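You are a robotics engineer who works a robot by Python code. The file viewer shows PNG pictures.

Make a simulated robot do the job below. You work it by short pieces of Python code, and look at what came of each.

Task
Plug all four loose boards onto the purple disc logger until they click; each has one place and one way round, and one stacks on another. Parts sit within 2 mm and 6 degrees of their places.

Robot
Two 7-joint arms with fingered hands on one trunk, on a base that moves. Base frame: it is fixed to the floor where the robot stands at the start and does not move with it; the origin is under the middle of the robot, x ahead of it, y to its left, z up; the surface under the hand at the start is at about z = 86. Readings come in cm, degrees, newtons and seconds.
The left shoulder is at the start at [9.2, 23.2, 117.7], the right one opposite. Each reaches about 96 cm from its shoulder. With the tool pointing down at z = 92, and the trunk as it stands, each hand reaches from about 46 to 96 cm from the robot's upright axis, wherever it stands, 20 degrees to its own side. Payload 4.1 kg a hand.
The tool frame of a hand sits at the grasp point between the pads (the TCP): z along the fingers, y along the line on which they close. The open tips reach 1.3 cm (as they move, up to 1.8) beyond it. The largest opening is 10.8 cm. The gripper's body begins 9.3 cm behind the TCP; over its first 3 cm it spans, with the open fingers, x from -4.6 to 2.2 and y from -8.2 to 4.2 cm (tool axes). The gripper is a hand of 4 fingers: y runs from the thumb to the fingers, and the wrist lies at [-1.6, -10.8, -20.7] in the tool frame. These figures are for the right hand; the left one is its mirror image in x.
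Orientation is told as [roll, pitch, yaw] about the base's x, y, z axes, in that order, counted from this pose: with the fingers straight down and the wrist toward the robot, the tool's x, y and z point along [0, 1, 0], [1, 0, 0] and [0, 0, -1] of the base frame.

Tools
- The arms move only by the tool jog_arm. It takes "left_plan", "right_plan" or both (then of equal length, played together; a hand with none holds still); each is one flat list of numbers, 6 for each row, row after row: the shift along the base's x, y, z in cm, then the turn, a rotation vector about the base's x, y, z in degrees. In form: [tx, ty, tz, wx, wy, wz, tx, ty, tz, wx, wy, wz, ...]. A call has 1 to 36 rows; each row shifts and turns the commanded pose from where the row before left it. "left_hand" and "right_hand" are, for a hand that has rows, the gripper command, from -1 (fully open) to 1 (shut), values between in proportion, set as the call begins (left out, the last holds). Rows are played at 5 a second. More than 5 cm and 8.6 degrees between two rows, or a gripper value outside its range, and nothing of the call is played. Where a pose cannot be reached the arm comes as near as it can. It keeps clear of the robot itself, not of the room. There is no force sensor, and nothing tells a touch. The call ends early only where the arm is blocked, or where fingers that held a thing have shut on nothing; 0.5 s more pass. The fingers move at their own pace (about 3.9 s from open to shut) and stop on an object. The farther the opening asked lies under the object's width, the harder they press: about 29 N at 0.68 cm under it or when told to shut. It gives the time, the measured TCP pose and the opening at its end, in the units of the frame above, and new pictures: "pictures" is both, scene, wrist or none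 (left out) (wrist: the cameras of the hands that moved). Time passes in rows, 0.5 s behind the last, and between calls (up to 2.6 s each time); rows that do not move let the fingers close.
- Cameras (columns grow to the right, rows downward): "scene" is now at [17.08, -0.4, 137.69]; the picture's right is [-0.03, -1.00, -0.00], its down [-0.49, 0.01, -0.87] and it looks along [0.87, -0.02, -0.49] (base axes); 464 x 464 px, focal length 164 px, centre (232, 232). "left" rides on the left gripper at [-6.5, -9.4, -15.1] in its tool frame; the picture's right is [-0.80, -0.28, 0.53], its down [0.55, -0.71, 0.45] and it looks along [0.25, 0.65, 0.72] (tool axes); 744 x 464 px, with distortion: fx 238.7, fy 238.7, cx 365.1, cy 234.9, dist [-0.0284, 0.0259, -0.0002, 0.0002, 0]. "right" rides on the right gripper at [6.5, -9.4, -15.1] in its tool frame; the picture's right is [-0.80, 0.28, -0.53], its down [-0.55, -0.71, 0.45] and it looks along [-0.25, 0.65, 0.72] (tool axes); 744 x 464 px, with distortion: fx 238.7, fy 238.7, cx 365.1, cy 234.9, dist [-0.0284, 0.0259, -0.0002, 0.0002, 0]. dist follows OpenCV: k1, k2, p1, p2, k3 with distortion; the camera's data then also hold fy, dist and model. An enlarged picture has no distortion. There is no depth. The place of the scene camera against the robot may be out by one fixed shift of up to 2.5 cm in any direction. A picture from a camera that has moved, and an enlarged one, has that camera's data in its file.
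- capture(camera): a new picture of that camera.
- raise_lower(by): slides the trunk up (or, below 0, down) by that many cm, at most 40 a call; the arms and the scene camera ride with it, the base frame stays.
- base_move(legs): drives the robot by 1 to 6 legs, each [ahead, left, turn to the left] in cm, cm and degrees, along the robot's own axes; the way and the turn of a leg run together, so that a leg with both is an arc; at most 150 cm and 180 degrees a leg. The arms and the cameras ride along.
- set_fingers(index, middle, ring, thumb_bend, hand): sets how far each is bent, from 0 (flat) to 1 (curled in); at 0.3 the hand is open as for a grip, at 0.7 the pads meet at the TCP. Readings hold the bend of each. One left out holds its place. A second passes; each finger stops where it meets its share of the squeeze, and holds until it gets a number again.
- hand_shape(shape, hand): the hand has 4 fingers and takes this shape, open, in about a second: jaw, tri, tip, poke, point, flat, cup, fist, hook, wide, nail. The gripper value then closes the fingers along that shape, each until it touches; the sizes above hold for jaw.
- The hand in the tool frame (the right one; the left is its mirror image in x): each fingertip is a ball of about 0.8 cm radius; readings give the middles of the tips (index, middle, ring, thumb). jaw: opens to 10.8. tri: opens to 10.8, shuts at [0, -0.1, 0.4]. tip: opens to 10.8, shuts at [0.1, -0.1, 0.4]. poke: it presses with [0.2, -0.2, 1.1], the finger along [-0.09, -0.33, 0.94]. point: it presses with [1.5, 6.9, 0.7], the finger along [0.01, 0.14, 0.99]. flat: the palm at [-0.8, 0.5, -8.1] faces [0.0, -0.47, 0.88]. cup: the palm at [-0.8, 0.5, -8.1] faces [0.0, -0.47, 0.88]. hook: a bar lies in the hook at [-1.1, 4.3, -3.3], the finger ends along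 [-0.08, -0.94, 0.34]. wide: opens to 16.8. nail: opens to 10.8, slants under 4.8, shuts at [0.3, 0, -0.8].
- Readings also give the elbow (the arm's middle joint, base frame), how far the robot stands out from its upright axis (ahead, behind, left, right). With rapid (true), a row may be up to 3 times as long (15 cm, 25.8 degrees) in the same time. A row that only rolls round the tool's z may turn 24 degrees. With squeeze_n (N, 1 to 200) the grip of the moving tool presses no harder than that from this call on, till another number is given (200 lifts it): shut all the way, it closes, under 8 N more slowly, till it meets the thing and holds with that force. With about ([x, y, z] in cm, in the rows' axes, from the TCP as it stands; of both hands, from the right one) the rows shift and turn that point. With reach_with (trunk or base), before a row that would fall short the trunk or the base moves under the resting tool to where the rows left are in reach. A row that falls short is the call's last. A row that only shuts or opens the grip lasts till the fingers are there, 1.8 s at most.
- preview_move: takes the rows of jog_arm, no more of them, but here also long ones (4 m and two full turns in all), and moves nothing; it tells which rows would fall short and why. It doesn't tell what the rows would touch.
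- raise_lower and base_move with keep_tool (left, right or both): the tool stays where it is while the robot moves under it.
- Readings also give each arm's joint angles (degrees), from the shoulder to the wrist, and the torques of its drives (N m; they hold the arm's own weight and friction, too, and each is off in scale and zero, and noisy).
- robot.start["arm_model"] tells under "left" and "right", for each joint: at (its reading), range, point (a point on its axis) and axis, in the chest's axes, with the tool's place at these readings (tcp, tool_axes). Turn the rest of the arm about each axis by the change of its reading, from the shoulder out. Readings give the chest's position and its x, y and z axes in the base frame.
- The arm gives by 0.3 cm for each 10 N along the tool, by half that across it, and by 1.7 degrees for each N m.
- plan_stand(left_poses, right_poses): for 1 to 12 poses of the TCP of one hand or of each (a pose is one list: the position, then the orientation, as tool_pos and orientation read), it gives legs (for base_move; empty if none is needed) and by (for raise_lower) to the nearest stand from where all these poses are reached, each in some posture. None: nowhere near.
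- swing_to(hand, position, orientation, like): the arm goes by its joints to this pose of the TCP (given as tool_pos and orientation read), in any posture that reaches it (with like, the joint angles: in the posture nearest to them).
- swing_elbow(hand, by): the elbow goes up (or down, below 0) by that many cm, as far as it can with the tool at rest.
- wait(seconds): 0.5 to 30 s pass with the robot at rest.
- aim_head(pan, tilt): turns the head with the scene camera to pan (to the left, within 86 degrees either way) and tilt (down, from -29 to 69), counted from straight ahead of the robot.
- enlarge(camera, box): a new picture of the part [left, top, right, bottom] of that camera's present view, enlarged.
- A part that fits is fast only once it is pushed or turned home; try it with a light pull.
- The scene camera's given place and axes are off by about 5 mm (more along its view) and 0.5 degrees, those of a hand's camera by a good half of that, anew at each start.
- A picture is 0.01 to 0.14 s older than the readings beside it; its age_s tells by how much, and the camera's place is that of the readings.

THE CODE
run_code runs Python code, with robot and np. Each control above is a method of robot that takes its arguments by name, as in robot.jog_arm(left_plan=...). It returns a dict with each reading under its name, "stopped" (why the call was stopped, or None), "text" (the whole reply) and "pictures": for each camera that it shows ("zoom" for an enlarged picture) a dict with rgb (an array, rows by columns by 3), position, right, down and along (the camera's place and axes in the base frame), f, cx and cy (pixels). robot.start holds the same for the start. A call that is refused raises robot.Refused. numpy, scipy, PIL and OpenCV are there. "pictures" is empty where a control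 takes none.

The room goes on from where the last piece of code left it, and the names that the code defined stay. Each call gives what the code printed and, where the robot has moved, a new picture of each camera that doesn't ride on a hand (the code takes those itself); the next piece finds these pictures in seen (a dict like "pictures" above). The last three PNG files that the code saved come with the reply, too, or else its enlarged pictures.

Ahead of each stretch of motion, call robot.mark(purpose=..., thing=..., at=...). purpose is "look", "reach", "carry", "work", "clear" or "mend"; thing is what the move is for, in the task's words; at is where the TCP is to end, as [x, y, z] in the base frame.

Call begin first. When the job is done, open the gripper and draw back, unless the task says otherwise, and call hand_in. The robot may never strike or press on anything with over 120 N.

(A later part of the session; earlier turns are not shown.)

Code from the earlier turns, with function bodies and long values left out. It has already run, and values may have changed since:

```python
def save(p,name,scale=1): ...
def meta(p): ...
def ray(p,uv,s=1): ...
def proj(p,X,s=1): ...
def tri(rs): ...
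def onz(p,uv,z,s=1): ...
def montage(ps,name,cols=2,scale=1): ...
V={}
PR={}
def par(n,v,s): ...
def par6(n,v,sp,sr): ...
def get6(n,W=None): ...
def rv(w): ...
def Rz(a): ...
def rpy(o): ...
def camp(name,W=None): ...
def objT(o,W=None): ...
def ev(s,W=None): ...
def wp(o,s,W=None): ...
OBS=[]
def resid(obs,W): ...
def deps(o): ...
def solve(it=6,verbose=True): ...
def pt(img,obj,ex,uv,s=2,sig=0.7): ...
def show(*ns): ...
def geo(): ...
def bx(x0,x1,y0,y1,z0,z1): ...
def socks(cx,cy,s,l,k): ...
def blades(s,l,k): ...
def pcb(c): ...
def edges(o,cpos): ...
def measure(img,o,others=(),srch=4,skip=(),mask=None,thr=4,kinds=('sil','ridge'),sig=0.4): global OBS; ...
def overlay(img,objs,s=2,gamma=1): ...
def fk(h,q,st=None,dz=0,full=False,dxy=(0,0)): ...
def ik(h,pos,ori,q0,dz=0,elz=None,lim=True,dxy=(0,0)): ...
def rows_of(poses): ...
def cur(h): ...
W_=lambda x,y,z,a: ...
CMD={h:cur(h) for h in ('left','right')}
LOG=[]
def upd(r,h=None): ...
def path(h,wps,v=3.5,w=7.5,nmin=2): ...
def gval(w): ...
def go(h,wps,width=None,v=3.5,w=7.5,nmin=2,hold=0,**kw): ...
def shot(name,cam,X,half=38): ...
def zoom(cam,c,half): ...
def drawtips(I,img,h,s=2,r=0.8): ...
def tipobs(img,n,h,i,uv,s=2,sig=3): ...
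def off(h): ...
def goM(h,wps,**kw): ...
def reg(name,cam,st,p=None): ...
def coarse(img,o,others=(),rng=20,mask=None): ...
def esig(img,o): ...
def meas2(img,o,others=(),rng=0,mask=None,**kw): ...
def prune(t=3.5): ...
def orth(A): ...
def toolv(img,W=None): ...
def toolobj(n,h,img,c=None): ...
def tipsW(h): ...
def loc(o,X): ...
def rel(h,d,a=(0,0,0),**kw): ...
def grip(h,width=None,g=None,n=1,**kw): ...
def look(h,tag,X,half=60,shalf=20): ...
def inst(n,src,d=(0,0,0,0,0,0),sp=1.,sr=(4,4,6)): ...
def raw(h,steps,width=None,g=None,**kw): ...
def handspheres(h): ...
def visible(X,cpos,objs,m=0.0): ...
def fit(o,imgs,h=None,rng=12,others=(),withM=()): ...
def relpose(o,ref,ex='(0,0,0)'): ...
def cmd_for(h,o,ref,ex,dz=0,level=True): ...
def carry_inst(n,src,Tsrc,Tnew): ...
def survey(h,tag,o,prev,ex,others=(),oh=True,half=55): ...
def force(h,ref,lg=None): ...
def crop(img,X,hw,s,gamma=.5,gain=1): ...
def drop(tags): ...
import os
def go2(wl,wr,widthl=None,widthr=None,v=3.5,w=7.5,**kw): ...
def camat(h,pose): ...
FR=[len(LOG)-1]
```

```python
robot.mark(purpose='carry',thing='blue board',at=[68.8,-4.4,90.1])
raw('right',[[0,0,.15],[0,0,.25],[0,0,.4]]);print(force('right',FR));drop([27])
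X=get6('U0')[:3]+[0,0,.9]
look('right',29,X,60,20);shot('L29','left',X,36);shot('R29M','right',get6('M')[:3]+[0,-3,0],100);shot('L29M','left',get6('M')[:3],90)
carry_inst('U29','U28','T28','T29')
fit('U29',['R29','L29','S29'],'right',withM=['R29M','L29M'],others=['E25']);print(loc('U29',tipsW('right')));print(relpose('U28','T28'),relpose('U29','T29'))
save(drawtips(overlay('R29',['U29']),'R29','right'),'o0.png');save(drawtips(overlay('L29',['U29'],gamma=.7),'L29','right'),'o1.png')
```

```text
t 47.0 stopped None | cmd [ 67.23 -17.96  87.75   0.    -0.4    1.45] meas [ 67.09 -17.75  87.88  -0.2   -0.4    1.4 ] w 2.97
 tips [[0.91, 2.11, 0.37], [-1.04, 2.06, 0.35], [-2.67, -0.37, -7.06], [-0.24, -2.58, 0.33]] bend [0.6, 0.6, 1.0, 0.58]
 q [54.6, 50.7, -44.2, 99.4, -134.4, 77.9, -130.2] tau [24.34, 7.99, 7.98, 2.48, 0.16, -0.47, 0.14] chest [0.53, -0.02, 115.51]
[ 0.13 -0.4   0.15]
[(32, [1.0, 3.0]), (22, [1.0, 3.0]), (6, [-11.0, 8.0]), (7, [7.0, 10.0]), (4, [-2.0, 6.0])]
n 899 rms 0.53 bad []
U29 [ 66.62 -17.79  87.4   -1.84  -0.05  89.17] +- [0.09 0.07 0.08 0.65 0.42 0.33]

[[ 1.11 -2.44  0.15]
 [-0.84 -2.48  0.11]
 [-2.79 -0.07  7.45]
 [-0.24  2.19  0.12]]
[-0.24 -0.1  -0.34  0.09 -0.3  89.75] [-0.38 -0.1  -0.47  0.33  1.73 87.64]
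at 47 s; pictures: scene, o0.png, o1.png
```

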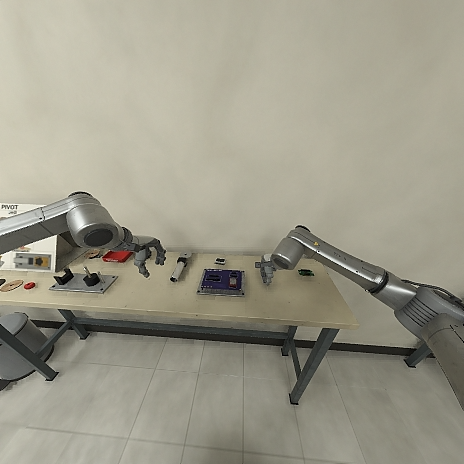

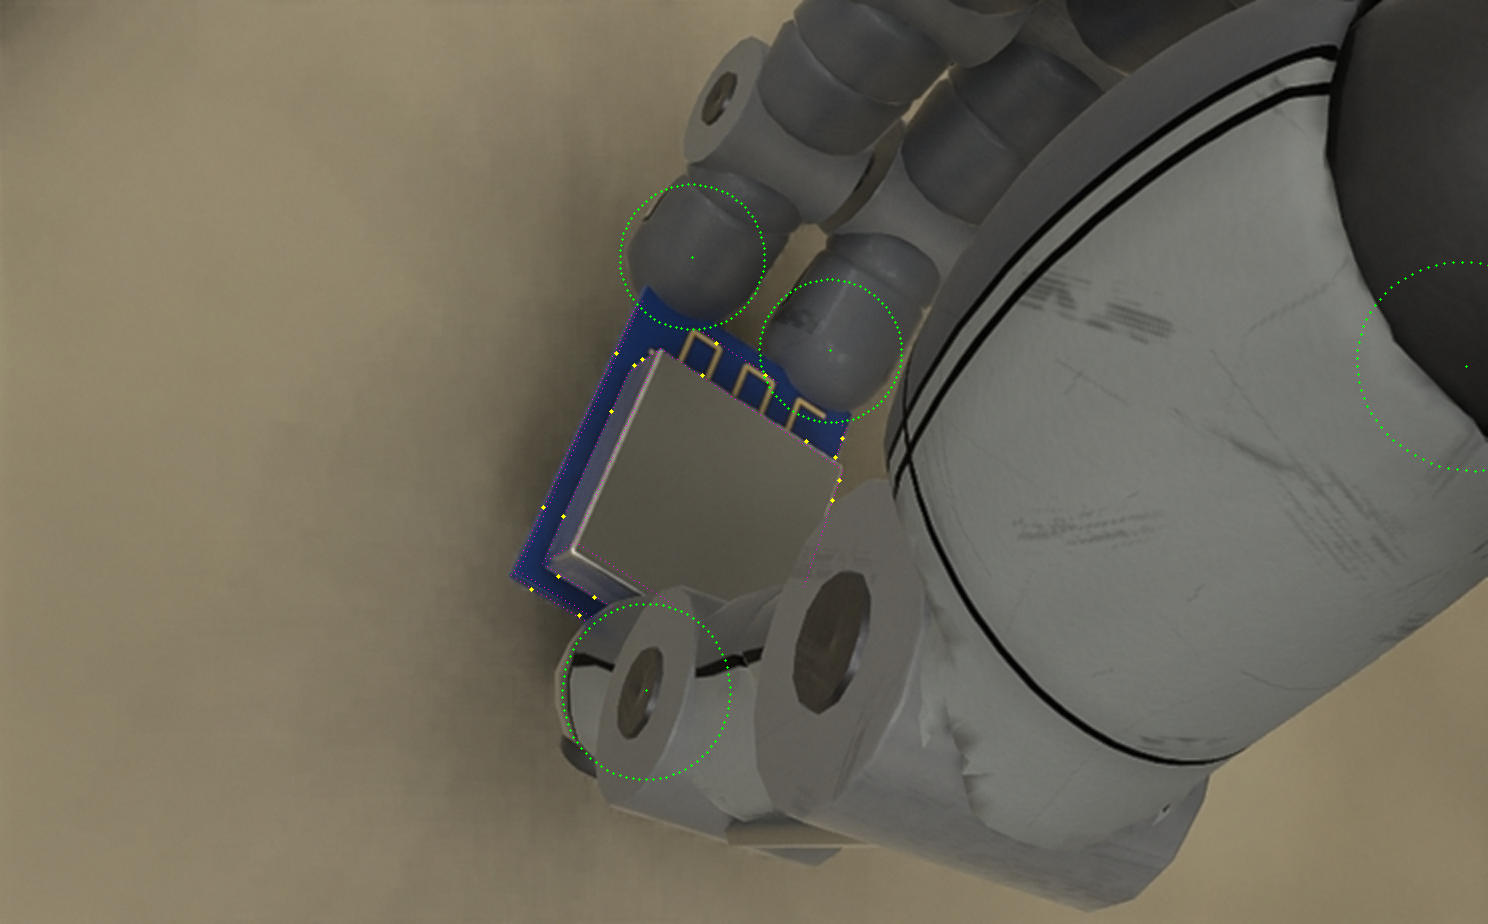

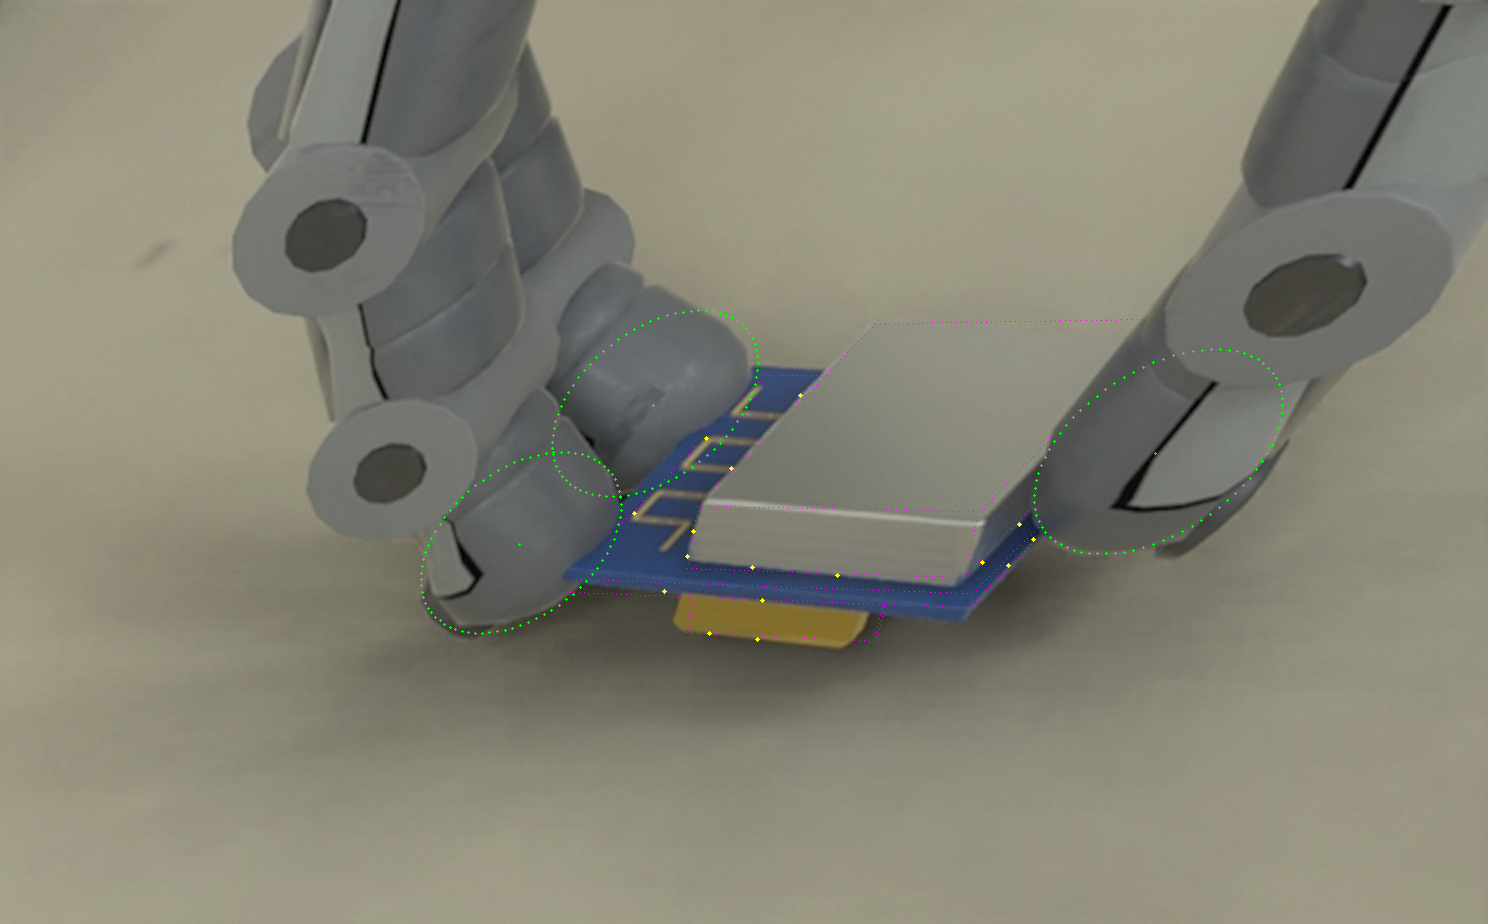

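```python
OBS[:]=[o for o in OBS if o['obj']!='U29']
for k in (3,4,5): PR[f'U29.{k}']=(V[f'U29.{k}'],8)
for ex,uv in {'(Uhx,-Uhy,0)':(563,571),'(Uhx,Uhy,0)':(966,608),'(Uthx,Uty0,Uth)':(706,499),'(Uthx,Uty1,Uth)':(983,523),'(-Uthx,Uty0,Uth)':(872,322)}.items(): pt('L29','U29',ex,uv,2,2)
for ex,uv in {'(Uhx,-Uhy,0)':(648,287),'(Uhx,Uhy,0)':(514,572),'(-Uhx,-Uhy,0)':(852,414),'(Uthx,Uty0,Uth)':(660,349),'(Uthx,Uty1,Uth)':(573,551),'(-Uthx,Uty0,Uth)':(842,467)}.items(): pt('R29','U29',ex,uv,2,2)
solve();fit('U29',['R29','L29','S29'],'right',rng=0)
print(loc('U29',tipsW('right')));print(relpose('U29','T29'))
tgt=cmd_for('right','U29','M','(Bx,By,sh+th)',2.0);print(tgt)
save(drawtips(overlay('L29',['U29'],gamma=.7),'L29','right'),'o1.png')
wps=[[67.4,-17.3,91,0,0,-3],[68.9,-10,93.3,tgt[3]*.7,tgt[4]*.7,-60],[tgt[0],tgt[1]-.3,93,tgt[3],tgt[4],tgt[5]+2],tgt]
Q=path('right',wps,v=2.5,w=7);print(len(Q));print(robot.preview_move(right_plan=rows_of(list(Q)))['text'])
```

```text
n 888 rms 0.51 bad []
[(8, [0.0, 0.0]), (11, [0.0, 0.0]), (6, [0.0, 0.0])]
n 912 rms 0.51 bad []
U29 [ 66.72 -17.82  87.35  -0.77  -6.02  90.96] +- [0.09 0.07 0.08 0.37 0.33 0.26]

[[ 1.06 -2.38 -0.05]
 [-0.89 -2.35 -0.05]
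 [-2.64 -0.67  7.54]
 [-0.14  2.28  0.43]]
[-0.27 -0.13 -0.54 -5.62  0.72 89.38]
[ 69.06  -4.81  91.39   0.93   5.6  -94.79]
18
every row is in reach
right fingertips at the last pose, as now bent (base frame): [[69.6, -6.8, 90.9], [67.7, -6.7, 90.9], [66.1, -4.8, 98.6], [68.9, -2.1, 91.4]]
at 47 s; pictures: scene, o1.png
```

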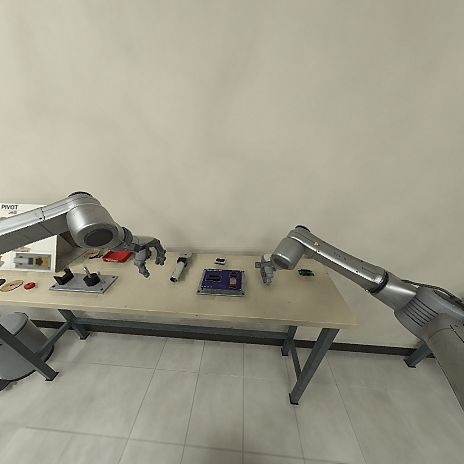

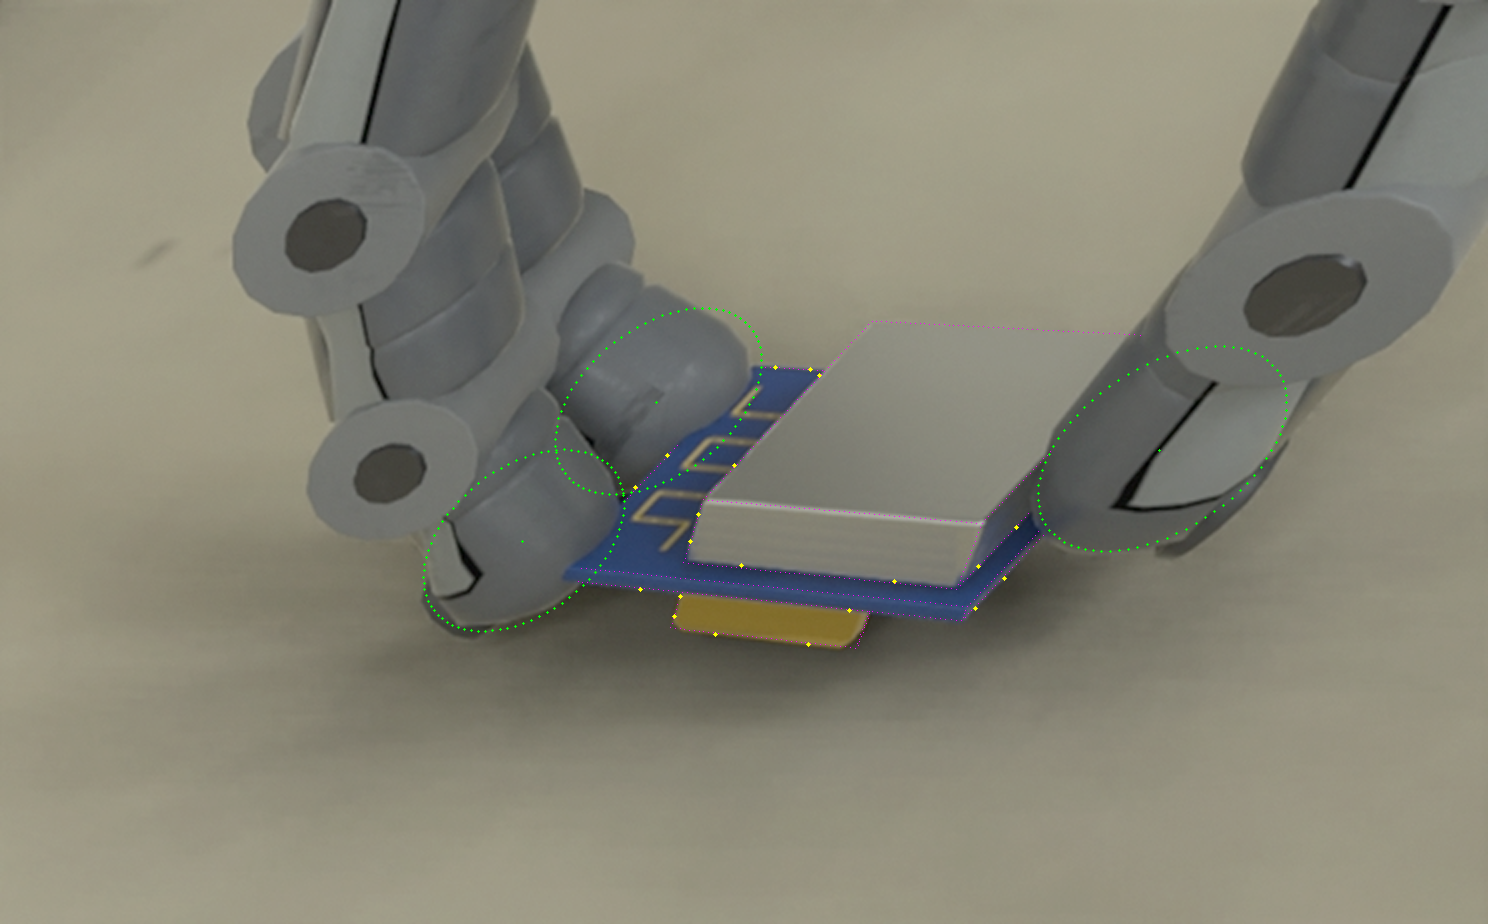

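```python
wps=[[67.4,-17.2,90.3,0,0,-4],[68.9,-10,92.2,tgt[3]*.7,tgt[4]*.7,-62],[tgt[0],tgt[1]-.3,92,tgt[3],tgt[4],tgt[5]+2],tgt]
go('right',wps,v=2.5,w=7);drop([28]);FR=[len(LOG)-1]
survey('right',30,'U',29,'(Bx,By,1.8)',others=['E25']);print(relpose('U30','M','(Bx,By,sh+th)'))
```

```text
t 50.7 stopped None | cmd [ 69.06  -4.81  91.39   0.93   5.6  -94.79] meas [ 68.89  -4.55  91.46   0.7    5.7  -94.8 ] w 2.99
 tips [[0.91, 2.11, 0.37], [-0.9, 2.11, 0.52], [-2.67, -0.37, -7.06], [-0.24, -2.58, 0.33]] bend [0.6, 0.6, 1.0, 0.57]
 q [89.6, 20.5, -77.9, 51.6, -106.5, 110.5, -39.7] tau [29.45, 6.78, 5.59, -0.9, 0.23, 0.36, 0.0] chest [0.6, 0.12, 115.44]
[(15, [-2.0, -1.0]), (14, [1.0, 0.0]), (23, [2.0, 4.0]), (9, [-5.0, 0.0]), (11, [2.0, 1.0]), (15, [3.0, 8.0]), (9, [-1.0, -1.0]), (9, [0.0, 0.0]), (11, [-3.0, 0.0])]
n 942 rms 0.52 bad []
U30 [68.84 -4.22 90.95  0.57 -0.55 -5.64] +- [0.05 0.04 0.07 0.25 0.3  0.22]

in hand [-0.26 -0.11 -0.55 -5.16  0.04 89.17]
[ 0.1  -0.01  1.94  0.62 -0.48 -0.34]
at 51 s; pictures: scene, o0.png, o1.png, o2.png
```

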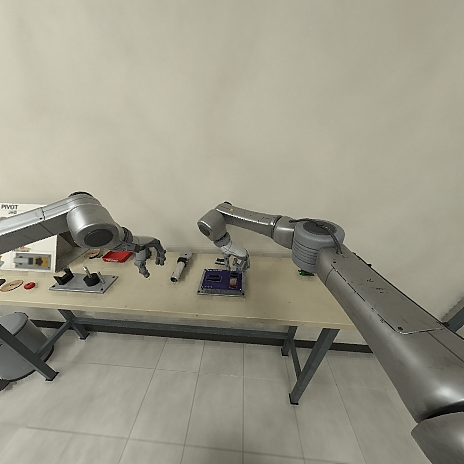

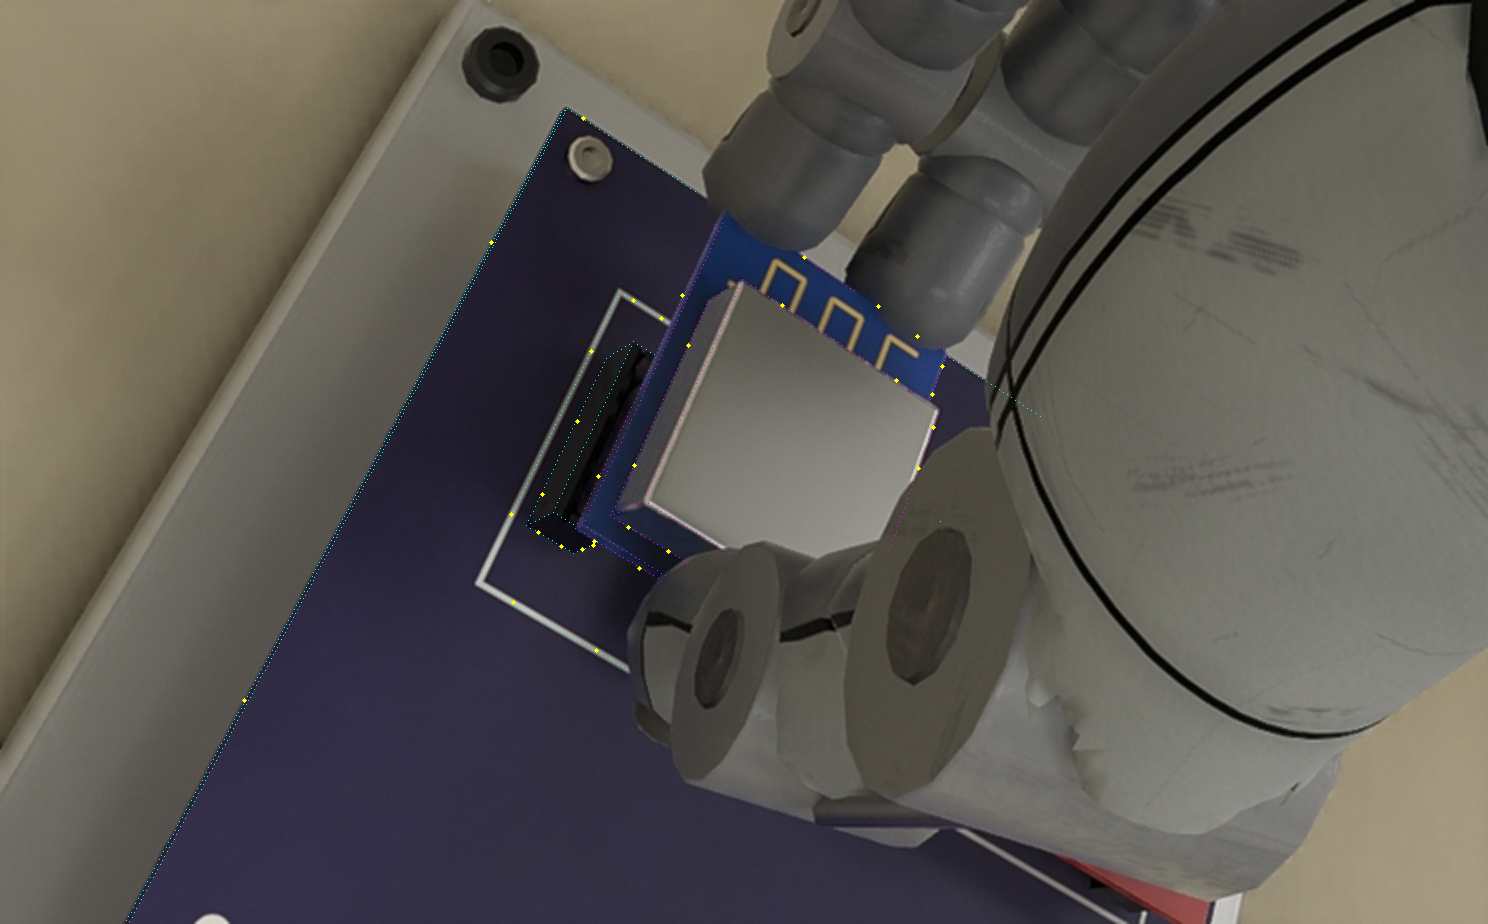

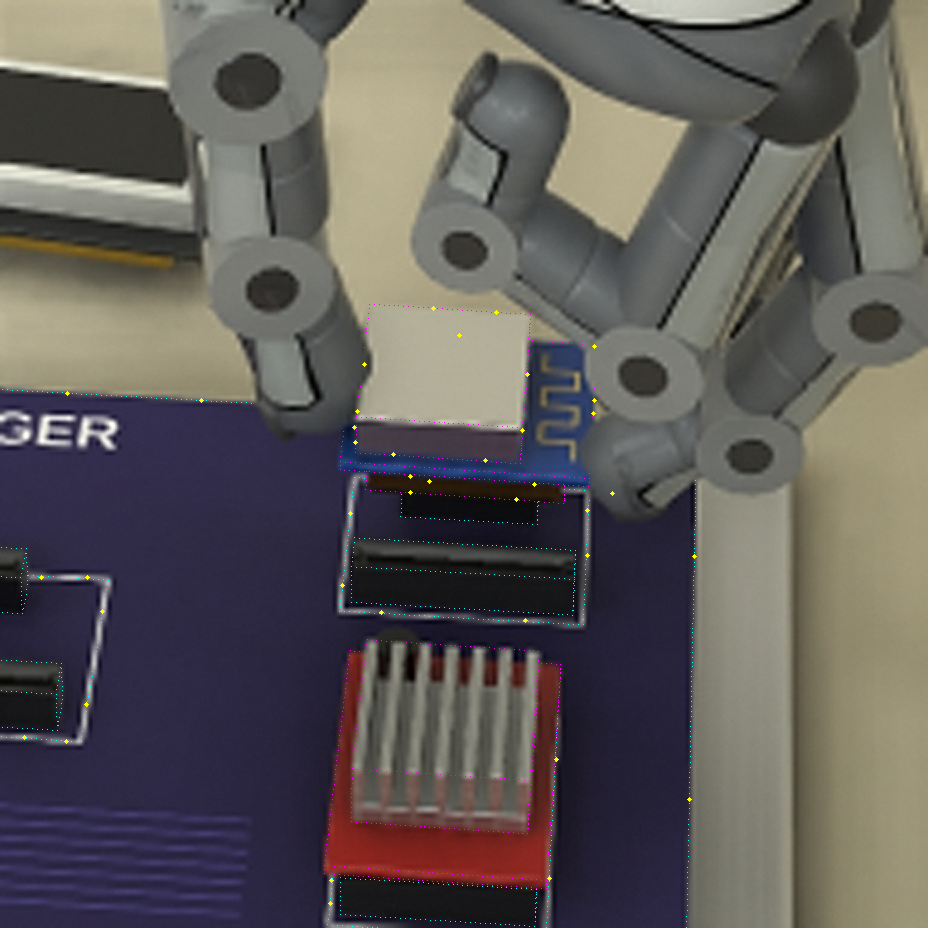

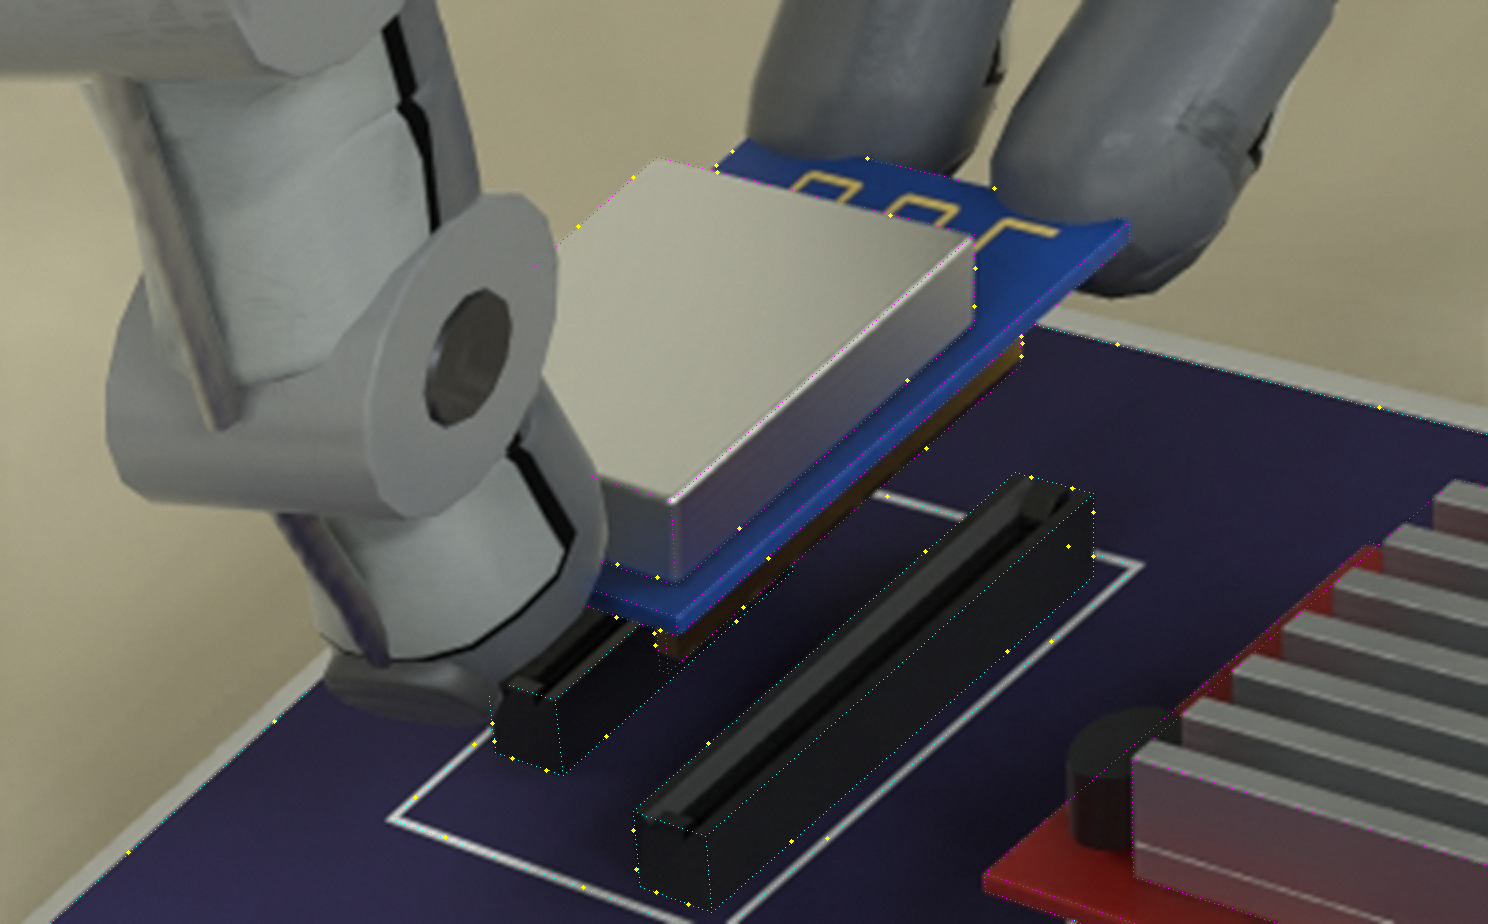

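```python
tgt=cmd_for('right','U30','M','(Bx,By,sh+th)',0.9);print(tgt-CMD['right'])
go('right',[tgt],v=.6,w=2);drop([29]);print(force('right',FR))
survey('right',31,'U',30,'(Bx,By,1.3)',others=['E25']);print(relpose('U31','M','(Bx,By,sh+th)'));print(get6('T31')-CMD['right'])
os.remove('o0.png');os.remove('o1.png')
```

```text
[-0.09  0.02 -1.04 -0.5  -0.61  0.29]
t 52.7 stopped None | cmd [ 68.97  -4.79  90.35   0.44   4.99 -94.5 ] meas [ 68.79  -4.73  90.38   0.5    5.2  -94.7 ] w 2.99
 tips [[0.97, 2.12, 0.32], [-0.87, 2.19, 0.45], [-2.67, -0.37, -7.06], [-0.24, -2.58, 0.33]] bend [0.6, 0.6, 1.0, 0.57]
 q [92.5, 20.6, -87.0, 51.5, -98.6, 105.9, -38.7] tau [28.88, 7.78, 5.0, -1.72, 0.33, 0.61, 0.07] chest [0.57, 0.33, 115.24]
[0.3  1.37 0.1 ]
[(12, [-1.0, 5.0]), (14, [1.0, 0.0]), (21, [-1.0, 2.0]), (8, [-2.0, 7.0]), (10, [1.0, 1.0]), (10, [-4.0, 2.0]), (9, [-1.0, 4.0]), (9, [-3.0, 2.0]), (10, [-2.0, 5.0])]
n 951 rms 0.52 bad []
U31 [68.71 -4.33 89.85 -0.2  -0.41 -4.75] +- [0.05 0.04 0.07 0.26 0.33 0.22]

in hand [-0.27 -0.08 -0.53 -5.37  0.13 89.89]
[-0.01 -0.15  0.85 -0.17 -0.42  0.56]
[-0.2   0.13  0.01  4.7  -5.97 -0.12]
at 53 s; pictures: scene, o2.png
```

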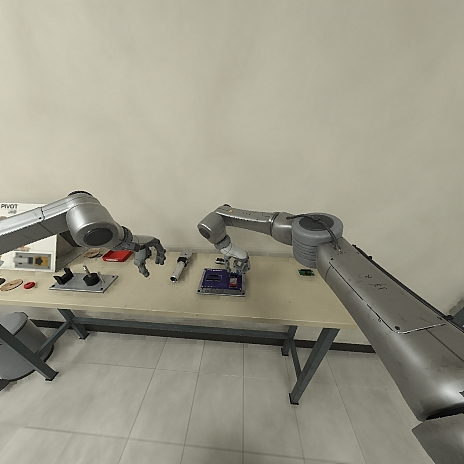

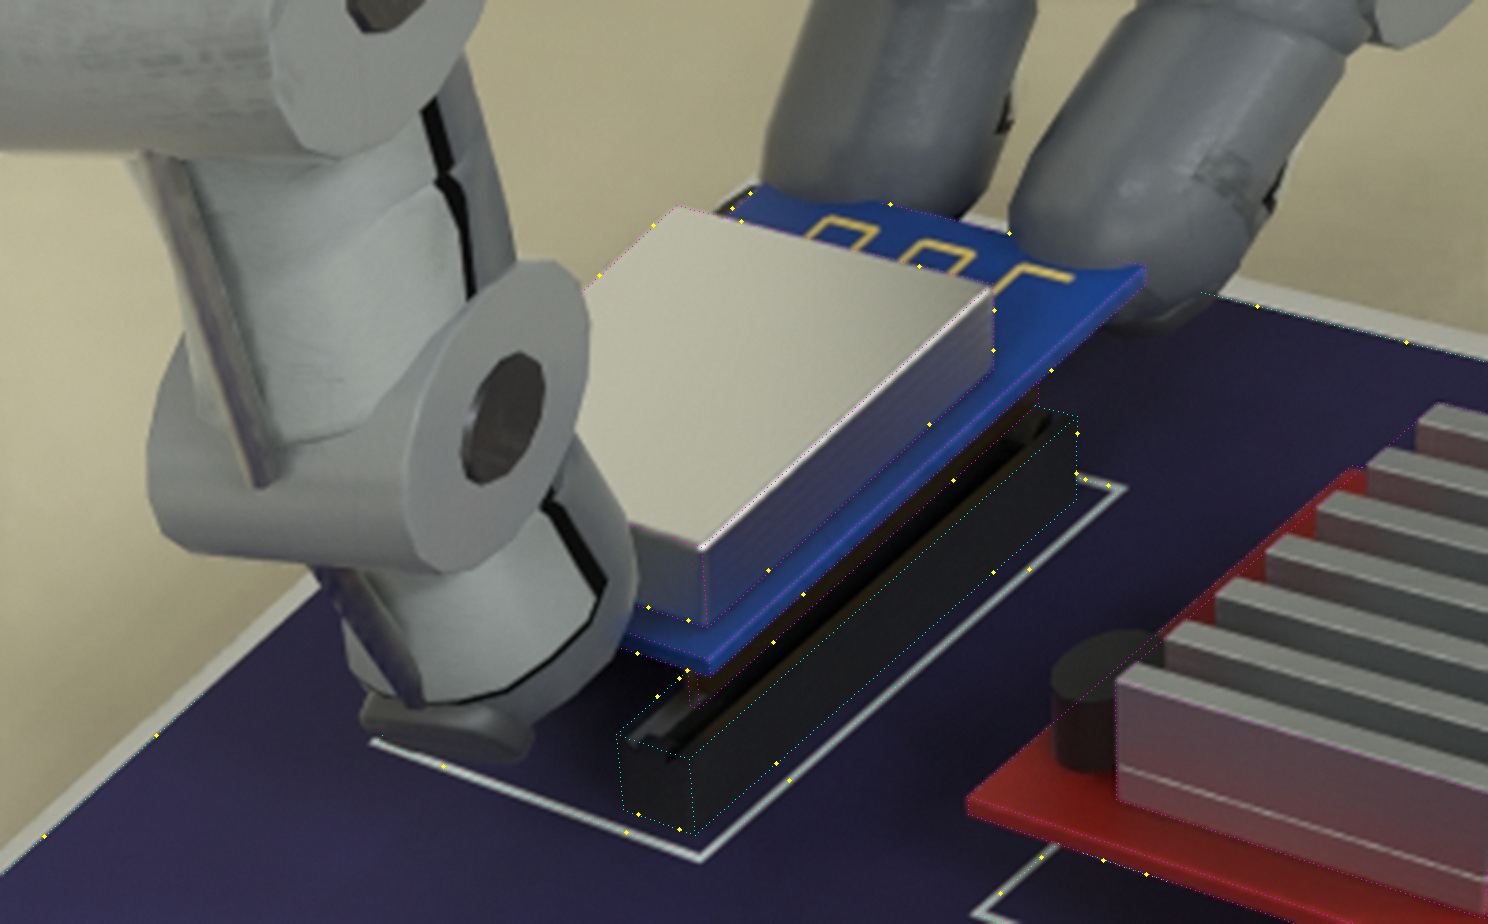

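```python
FR=[len(LOG)-1]
robot.mark(purpose='work',thing='blue board',at=[68.8,-4.5,89.8])
raw('right',[[.02,.14,0,0,0,-.2],[0,0,-.08],[0,0,-.12],[0,0,-.12]]);print(force('right',FR));drop([30])
survey('right',32,'U',31,'(Bx,By,1.3)',others=['E25']);print(relpose('U32','M','(Bx,By,sh+th)'));print(get6('T32')-CMD['right'])
os.remove('o0.png');os.remove('o1.png')
```

```text
t 54.0 stopped None | cmd [ 68.99  -4.65  90.03   0.44   4.99 -94.7 ] meas [ 68.83  -4.67  90.27   0.5    5.2  -94.7 ] w 2.95
 tips [[0.97, 2.12, 0.32], [-0.87, 2.19, 0.45], [-2.67, -0.37, -7.06], [-0.24, -2.58, 0.33]] bend [0.6, 0.6, 1.0, 0.57]
 q [92.5, 20.1, -87.1, 50.7, -98.7, 105.8, -38.9] tau [28.27, 7.07, 4.77, -1.69, 0.23, 0.16, 0.04] chest [0.52, 0.33, 115.24]
[-1.18 -0.81  2.  ]
[(10, [-3.0, -2.0]), (14, [1.0, 0.0]), (21, [-1.0, 2.0]), (7, [-5.0, -4.0]), (10, [1.0, 1.0]), (12, [-4.0, 3.0]), (6, [-3.0, 9.0]), (9, [-6.0, 3.0]), (8, [-7.0, 12.0])]
n 936 rms 0.52 bad []
U32 [68.75 -4.18 89.73 -1.5   1.26 -5.  ] +- [0.05 0.04 0.07 0.27 0.35 0.23]

in hand [-0.29 -0.11 -0.49 -6.81  1.65 89.51]
[ 0.02  0.02  0.71 -1.6   1.13  0.3 ]
[-0.16  0.13  0.16  4.7  -5.97  0.05]
at 54 s; pictures: scene, o2.png
```

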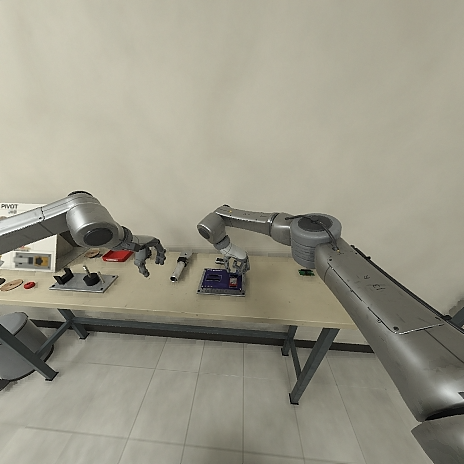

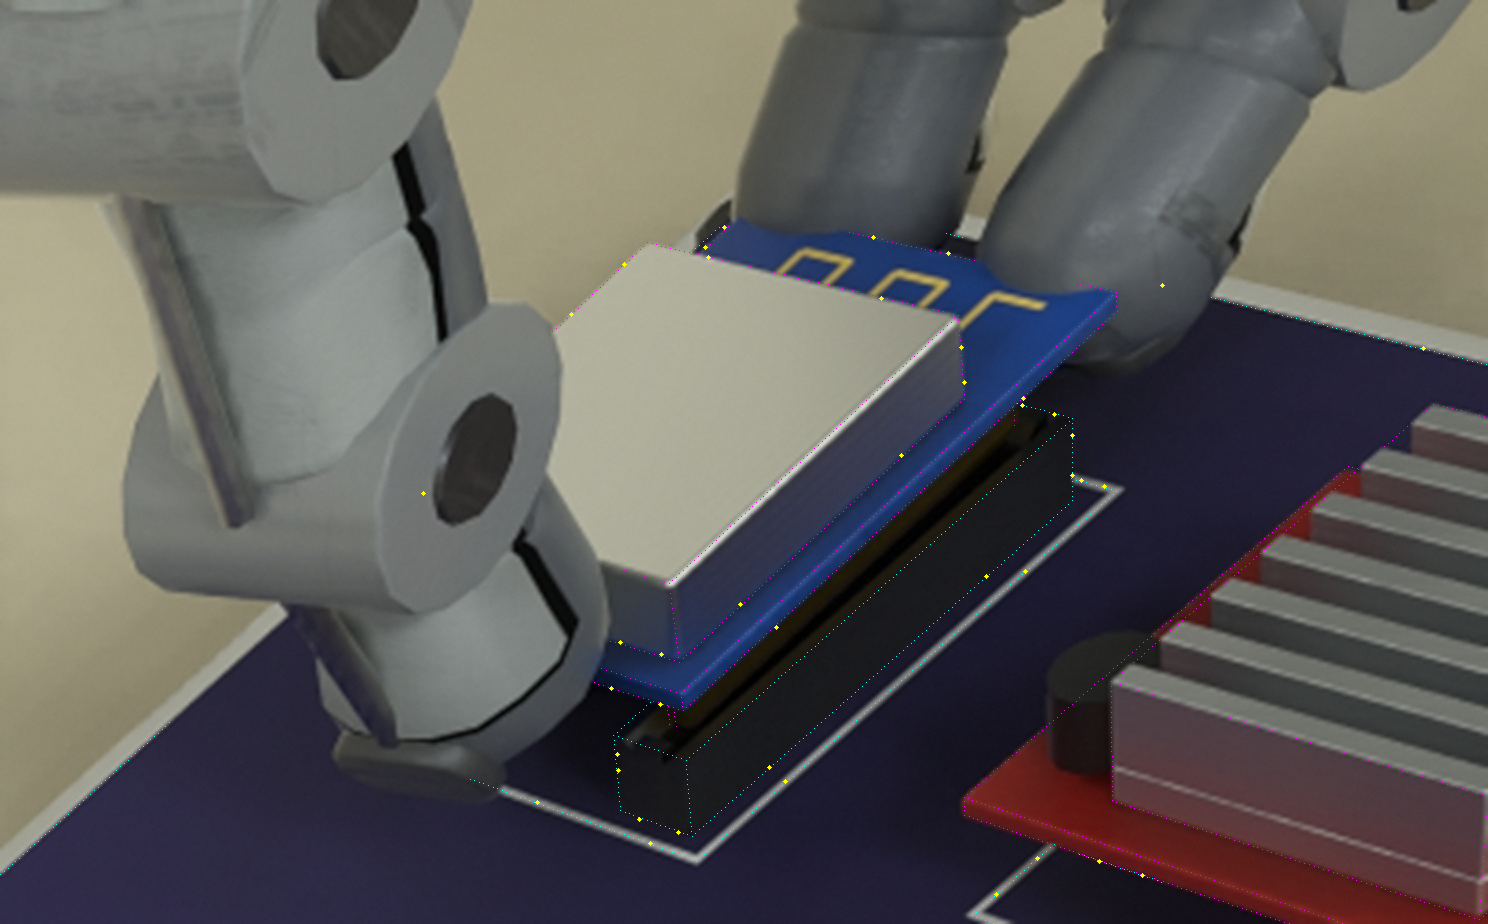

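```python
raw('right',[[0,0,0],[0,.02,.5],[0,.1,.8,-.2,-.5],[0,.2,.65,-.2,-.5],[0,.15,.25]],width=3.9);drop([31])
def survey2(h,tag,o,prev,ex,others=(),half=55,d=(0,0,0,0,0,0)):
    X=wp('M',ex);H=h[0].upper();oc='right' if h=='left' else 'left';O=oc[0].upper()
    look(h,tag,X,half,16);ims=[f'{H}{tag}',f'S{tag}',f'{O}{tag}'];wm=[i+'M' for i in ims]
    shot(wm[0],h,(X+get6('M')[:3])/2,100);shot(wm[1],'scene',get6('M')[:3],32);shot(ims[2],oc,X,30);shot(wm[2],oc,get6('M')[:3],85)
    inst(f'{o}{tag}',f'{o}{prev}',d,sp=.4,sr=3)
    fit(f'{o}{tag}',ims,h,withM=wm+ims,others=others)
    for i,im in enumerate(ims): save(overlay(im,[f'{o}{tag}','M',*others]),f'o{i}.png')
survey2('right',33,'U',32,'(Bx,By,2.0)',others=['E25']);print(relpose('U33','M','(Bx,By,sh+th)'));print(loc('U33',tipsW('right')))
```

```text
t 56.3 stopped None | cmd [ 68.99  -4.18  92.23   0.04   3.99 -94.7 ] meas [ 68.87  -4.19  92.21   0.     4.   -94.7 ] w 3.87
 tips [[0.99, 2.6, 0.43], [-0.89, 2.75, 0.4], [-2.76, -0.67, -6.0], [-0.19, -2.71, 0.3]] bend [0.56, 0.56, 0.95, 0.56]
 q [96.1, 19.1, -91.7, 48.5, -93.7, 105.8, -40.4] tau [30.08, 7.74, 4.83, -2.43, 0.37, 0.57, 0.04] chest [0.65, 0.22, 115.21]
[(12, [-2.0, 0.0]), (14, [1.0, 1.0]), (19, [0.0, 2.0]), (6, [-2.0, -2.0]), (9, [1.0, 1.0]), (11, [-4.0, 3.0]), (5, [0.0, 6.0]), (8, [-12.0, 9.0]), (2, [8.0, 11.0])]
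n 918 rms 0.54 bad []
U33 [68.72 -3.89 89.56 -9.33 -1.44 -6.16] +- [0.05 0.04 0.07 0.59 1.08 0.38]

[-0.01  0.33  0.54 -9.13 -2.42 -0.65]
[[ 1.38 -3.07  1.53]
 [-0.49 -3.27  1.59]
 [-2.14 -1.44  8.67]
 [ 0.1   2.04  2.9 ]]
at 56 s; pictures: scene, o0.png, o1.png, o2.png
```

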